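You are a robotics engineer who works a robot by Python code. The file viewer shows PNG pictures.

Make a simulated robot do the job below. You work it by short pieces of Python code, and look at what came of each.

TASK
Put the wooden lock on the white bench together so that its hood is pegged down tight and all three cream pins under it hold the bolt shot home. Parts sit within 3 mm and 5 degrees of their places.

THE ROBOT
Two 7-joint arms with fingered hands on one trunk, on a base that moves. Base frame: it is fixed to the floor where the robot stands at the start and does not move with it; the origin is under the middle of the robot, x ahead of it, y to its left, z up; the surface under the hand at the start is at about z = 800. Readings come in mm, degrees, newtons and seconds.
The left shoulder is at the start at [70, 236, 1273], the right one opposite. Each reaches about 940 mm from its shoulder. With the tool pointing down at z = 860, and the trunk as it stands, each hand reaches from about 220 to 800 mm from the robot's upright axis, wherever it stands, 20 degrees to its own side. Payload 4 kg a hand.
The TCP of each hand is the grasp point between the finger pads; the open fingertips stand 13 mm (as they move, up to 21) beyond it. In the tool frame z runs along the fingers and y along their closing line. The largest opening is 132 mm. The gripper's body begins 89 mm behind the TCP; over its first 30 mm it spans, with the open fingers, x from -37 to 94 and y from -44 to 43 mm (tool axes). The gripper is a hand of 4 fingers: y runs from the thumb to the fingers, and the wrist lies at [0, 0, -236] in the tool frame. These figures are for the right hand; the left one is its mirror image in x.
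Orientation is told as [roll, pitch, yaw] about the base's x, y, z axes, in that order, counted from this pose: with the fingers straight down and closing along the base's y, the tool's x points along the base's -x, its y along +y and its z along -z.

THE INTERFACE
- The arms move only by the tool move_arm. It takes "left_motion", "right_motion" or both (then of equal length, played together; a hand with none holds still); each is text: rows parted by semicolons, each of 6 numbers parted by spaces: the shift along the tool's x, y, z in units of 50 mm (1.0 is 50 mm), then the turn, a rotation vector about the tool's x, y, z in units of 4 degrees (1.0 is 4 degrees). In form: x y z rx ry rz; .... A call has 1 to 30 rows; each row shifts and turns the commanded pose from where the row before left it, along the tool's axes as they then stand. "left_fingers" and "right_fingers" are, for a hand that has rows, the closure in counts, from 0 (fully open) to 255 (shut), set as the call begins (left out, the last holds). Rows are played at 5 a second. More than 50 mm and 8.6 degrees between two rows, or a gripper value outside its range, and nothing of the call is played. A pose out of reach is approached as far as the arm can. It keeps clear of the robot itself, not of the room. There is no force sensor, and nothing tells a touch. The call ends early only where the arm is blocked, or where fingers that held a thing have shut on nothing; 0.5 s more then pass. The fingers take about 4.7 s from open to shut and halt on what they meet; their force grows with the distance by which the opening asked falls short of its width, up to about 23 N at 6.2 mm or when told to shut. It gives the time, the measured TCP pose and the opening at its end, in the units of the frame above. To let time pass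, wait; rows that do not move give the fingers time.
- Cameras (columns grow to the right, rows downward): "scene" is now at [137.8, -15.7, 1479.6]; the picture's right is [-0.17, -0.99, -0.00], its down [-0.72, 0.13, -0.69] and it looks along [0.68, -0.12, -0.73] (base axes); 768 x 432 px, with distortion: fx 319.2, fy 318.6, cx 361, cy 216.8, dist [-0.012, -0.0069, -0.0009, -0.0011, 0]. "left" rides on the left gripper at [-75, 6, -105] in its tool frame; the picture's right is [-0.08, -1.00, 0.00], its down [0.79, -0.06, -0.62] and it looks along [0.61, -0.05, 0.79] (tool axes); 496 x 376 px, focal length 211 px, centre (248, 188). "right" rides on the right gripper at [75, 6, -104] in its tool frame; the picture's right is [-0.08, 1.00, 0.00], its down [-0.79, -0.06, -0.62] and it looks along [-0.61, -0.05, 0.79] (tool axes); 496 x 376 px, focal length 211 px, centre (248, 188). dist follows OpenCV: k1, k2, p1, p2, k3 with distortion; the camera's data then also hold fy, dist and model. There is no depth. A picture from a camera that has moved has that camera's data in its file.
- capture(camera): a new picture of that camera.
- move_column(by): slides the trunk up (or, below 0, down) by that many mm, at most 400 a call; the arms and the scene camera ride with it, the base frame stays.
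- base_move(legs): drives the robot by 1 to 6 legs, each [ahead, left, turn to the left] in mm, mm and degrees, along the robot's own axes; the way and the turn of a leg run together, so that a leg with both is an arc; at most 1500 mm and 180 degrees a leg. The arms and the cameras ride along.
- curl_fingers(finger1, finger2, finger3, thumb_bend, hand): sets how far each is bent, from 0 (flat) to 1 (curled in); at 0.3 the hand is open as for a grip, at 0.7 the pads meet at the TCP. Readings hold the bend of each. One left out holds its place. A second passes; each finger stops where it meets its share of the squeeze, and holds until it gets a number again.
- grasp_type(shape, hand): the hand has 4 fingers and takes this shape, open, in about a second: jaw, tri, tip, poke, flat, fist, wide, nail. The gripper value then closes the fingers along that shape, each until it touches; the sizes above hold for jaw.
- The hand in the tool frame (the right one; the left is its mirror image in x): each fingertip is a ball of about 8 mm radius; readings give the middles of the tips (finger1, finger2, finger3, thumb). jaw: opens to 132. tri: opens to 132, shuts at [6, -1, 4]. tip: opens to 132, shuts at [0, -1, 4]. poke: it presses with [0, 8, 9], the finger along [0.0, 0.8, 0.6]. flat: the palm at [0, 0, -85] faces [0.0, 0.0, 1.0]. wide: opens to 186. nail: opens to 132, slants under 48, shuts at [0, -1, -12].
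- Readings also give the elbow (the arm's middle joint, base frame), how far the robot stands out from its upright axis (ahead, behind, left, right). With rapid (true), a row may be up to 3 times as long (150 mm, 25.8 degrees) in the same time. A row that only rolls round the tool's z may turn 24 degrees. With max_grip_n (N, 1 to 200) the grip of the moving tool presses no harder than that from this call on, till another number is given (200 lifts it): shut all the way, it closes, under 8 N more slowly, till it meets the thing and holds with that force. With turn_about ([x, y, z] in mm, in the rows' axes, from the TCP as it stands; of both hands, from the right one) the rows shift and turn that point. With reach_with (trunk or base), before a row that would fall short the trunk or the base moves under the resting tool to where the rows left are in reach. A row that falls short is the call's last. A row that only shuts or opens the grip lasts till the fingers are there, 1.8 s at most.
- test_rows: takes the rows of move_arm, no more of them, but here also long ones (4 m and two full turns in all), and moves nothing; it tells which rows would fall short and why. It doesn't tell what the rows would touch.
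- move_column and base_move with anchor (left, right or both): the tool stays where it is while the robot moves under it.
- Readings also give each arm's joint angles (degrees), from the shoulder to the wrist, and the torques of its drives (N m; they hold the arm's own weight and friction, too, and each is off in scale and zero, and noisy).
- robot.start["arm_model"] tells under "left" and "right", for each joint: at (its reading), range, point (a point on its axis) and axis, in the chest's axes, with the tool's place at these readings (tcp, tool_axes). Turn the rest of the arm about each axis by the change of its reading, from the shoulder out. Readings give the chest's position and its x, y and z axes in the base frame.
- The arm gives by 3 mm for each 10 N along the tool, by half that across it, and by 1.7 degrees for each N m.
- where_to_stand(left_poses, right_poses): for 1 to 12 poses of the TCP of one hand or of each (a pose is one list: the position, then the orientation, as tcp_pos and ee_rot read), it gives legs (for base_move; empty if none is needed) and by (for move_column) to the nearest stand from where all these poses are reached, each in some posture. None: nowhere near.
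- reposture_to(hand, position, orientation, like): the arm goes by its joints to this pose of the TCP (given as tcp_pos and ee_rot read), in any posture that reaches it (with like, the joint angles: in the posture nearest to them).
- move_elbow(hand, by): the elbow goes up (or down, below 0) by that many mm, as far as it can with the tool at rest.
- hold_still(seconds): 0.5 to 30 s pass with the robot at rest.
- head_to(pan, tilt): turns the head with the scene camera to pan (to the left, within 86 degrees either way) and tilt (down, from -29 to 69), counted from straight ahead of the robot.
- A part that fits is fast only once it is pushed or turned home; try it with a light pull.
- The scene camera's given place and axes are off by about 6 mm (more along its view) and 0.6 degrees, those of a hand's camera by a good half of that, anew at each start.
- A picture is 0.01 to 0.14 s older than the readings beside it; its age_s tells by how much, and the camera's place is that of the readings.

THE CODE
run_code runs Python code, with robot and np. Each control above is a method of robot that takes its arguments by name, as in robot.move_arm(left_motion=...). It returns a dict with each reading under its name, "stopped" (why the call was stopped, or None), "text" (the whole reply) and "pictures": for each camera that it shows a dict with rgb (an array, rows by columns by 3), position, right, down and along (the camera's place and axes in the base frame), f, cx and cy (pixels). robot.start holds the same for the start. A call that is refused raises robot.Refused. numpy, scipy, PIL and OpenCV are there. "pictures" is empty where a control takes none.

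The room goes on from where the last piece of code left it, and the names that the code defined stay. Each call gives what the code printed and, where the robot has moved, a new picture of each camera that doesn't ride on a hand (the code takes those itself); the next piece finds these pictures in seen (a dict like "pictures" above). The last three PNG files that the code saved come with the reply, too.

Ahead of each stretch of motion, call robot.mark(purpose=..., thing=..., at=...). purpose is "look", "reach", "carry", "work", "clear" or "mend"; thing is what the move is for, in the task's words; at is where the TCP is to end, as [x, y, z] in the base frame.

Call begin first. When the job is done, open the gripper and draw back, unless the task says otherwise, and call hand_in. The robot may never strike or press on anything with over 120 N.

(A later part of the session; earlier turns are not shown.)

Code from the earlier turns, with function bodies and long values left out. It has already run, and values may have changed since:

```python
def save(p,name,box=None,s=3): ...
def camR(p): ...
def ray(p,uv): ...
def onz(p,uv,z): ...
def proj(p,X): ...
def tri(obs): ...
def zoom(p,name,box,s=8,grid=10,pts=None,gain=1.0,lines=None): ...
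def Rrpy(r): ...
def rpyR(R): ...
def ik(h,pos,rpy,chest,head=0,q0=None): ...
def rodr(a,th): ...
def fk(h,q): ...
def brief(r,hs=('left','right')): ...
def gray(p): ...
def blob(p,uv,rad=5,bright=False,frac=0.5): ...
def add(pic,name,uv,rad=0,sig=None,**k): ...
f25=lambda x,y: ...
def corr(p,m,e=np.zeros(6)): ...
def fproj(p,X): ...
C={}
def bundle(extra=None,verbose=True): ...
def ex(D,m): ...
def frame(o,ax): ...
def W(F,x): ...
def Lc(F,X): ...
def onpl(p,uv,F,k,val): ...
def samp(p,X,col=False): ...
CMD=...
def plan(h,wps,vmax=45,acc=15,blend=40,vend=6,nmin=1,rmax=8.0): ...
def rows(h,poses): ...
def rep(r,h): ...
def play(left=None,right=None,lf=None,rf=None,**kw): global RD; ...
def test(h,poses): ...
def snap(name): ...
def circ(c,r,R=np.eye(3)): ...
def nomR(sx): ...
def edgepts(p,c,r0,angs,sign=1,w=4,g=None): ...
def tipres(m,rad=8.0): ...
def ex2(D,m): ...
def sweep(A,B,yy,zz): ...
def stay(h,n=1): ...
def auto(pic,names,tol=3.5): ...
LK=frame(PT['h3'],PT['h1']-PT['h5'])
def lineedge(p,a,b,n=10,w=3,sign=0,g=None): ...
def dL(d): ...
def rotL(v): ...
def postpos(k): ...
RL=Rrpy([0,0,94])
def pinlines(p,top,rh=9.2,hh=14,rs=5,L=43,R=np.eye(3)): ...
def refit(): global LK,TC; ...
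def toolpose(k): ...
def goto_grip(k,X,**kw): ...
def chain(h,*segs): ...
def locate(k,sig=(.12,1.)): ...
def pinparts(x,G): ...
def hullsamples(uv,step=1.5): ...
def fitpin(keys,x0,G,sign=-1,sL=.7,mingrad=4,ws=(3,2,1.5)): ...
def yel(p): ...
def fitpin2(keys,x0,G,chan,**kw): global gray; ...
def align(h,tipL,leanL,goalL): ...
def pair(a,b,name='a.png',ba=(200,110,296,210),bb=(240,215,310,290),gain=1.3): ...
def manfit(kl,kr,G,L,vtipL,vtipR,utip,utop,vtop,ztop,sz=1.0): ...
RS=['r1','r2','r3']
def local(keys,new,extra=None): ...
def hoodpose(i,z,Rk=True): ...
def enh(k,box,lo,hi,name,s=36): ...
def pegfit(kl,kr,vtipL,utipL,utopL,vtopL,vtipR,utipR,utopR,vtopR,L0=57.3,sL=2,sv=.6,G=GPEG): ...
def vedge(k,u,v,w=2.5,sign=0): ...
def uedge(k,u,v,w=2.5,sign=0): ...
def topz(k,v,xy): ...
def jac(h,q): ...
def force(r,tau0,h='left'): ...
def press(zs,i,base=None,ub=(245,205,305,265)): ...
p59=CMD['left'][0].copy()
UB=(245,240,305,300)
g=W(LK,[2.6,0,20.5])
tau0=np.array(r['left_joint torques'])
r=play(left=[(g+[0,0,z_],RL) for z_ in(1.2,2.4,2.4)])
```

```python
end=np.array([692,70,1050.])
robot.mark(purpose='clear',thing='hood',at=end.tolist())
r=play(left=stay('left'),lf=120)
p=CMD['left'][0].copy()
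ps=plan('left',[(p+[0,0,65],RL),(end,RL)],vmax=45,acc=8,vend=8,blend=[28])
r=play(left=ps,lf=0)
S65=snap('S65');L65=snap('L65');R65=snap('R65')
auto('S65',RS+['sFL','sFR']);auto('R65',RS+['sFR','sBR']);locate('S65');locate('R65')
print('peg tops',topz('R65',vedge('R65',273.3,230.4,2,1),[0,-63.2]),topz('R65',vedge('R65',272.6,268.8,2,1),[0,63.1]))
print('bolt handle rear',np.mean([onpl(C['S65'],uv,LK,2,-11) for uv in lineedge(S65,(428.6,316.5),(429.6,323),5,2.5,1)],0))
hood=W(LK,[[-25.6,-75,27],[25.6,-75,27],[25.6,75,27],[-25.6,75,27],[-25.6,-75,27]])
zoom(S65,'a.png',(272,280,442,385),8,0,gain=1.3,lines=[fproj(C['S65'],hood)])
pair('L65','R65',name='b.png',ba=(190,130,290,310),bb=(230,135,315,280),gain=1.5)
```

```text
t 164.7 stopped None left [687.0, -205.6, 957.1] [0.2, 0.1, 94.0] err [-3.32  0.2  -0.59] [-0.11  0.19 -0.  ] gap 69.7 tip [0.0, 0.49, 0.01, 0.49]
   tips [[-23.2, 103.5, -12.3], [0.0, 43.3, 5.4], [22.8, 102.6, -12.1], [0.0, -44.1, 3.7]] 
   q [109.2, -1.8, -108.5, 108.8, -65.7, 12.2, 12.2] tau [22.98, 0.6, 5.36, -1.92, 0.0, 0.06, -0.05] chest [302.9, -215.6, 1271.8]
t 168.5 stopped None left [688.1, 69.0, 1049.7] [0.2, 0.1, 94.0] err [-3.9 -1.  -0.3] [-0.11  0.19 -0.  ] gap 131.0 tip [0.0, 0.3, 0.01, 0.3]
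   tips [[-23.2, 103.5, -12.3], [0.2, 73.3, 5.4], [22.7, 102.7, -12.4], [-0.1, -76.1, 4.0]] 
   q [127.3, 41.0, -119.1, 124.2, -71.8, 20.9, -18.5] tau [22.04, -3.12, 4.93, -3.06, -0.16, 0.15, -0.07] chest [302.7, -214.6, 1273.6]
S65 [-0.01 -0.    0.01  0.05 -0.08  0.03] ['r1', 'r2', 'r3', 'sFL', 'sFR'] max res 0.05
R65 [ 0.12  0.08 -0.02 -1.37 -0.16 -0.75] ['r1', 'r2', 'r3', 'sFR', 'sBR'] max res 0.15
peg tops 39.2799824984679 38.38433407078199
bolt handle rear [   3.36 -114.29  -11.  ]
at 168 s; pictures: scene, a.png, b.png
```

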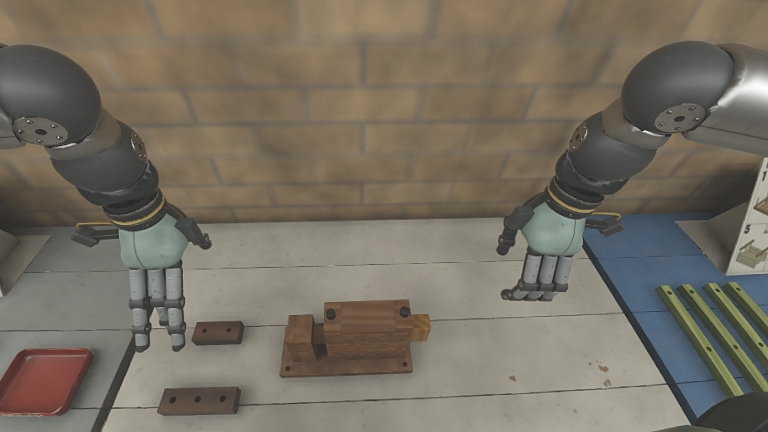

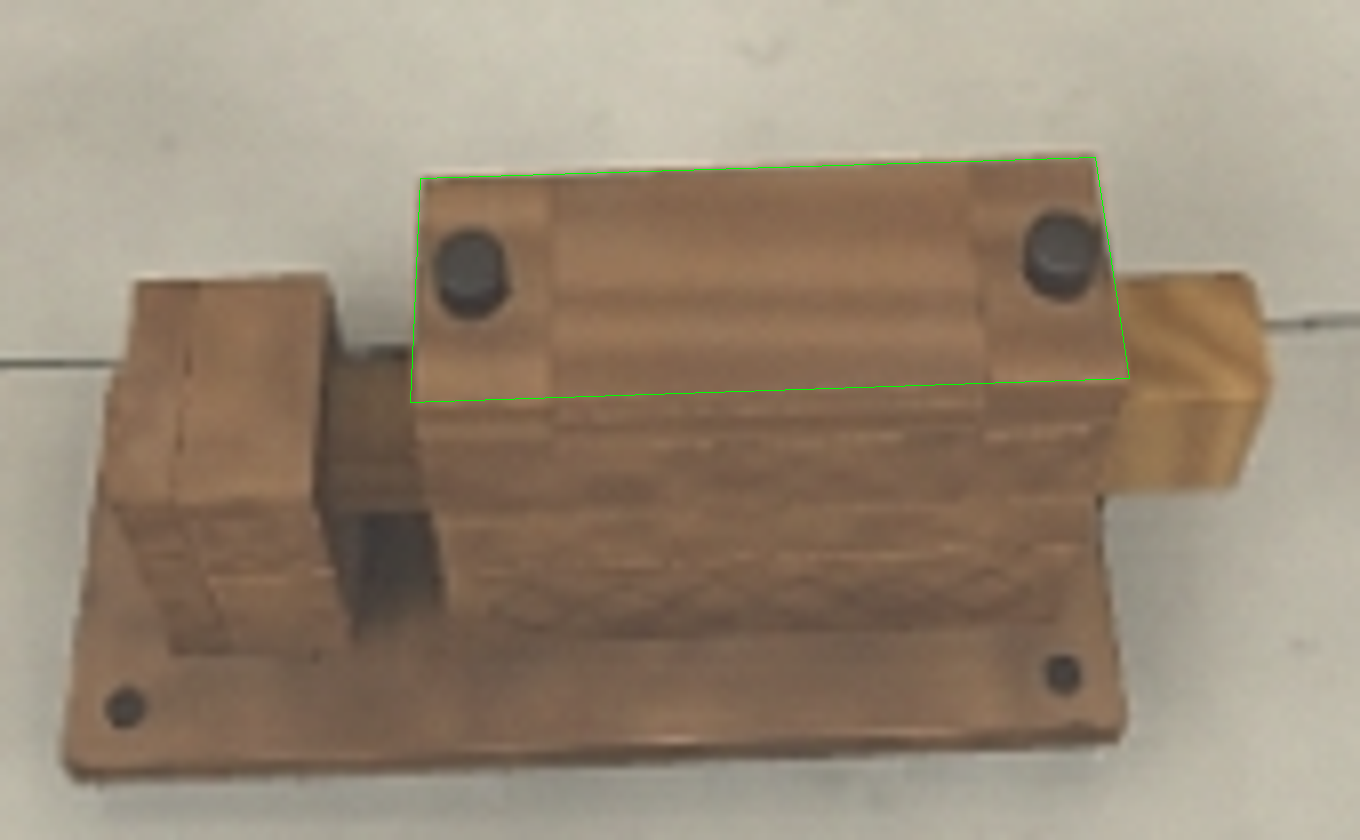

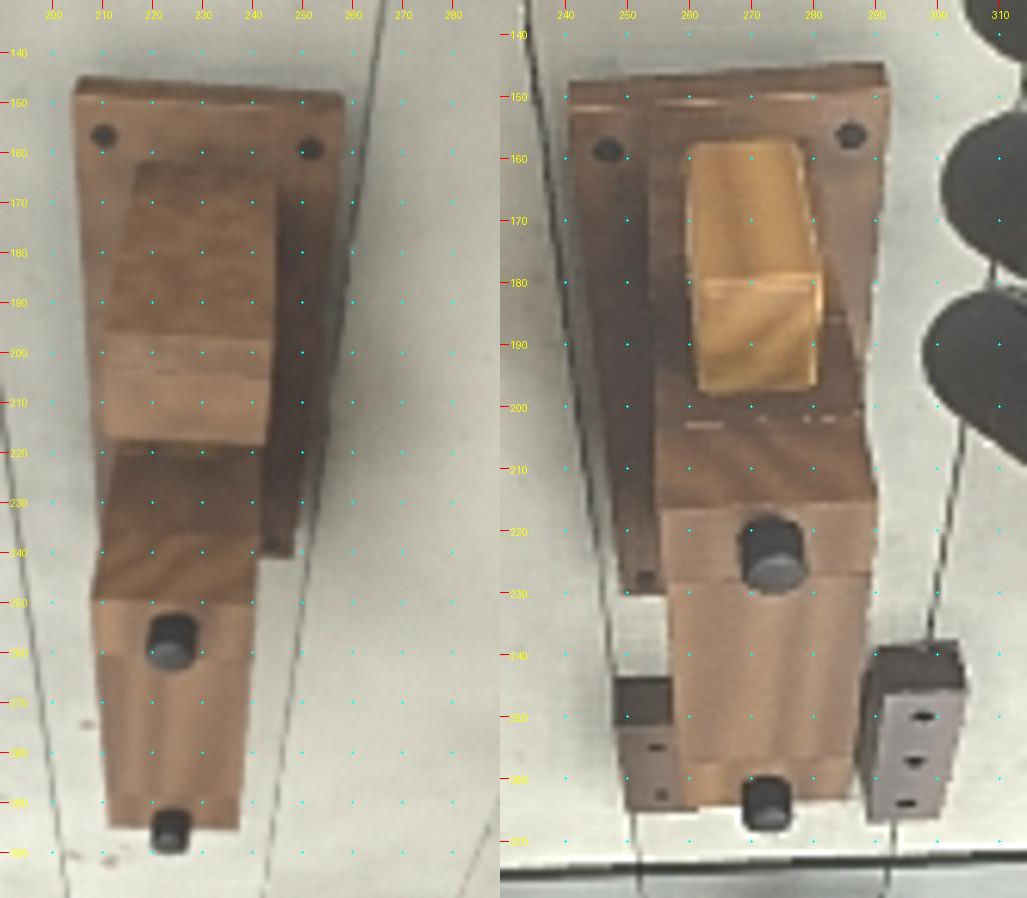

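Request:
hand_in()

```text
Handed in.
```

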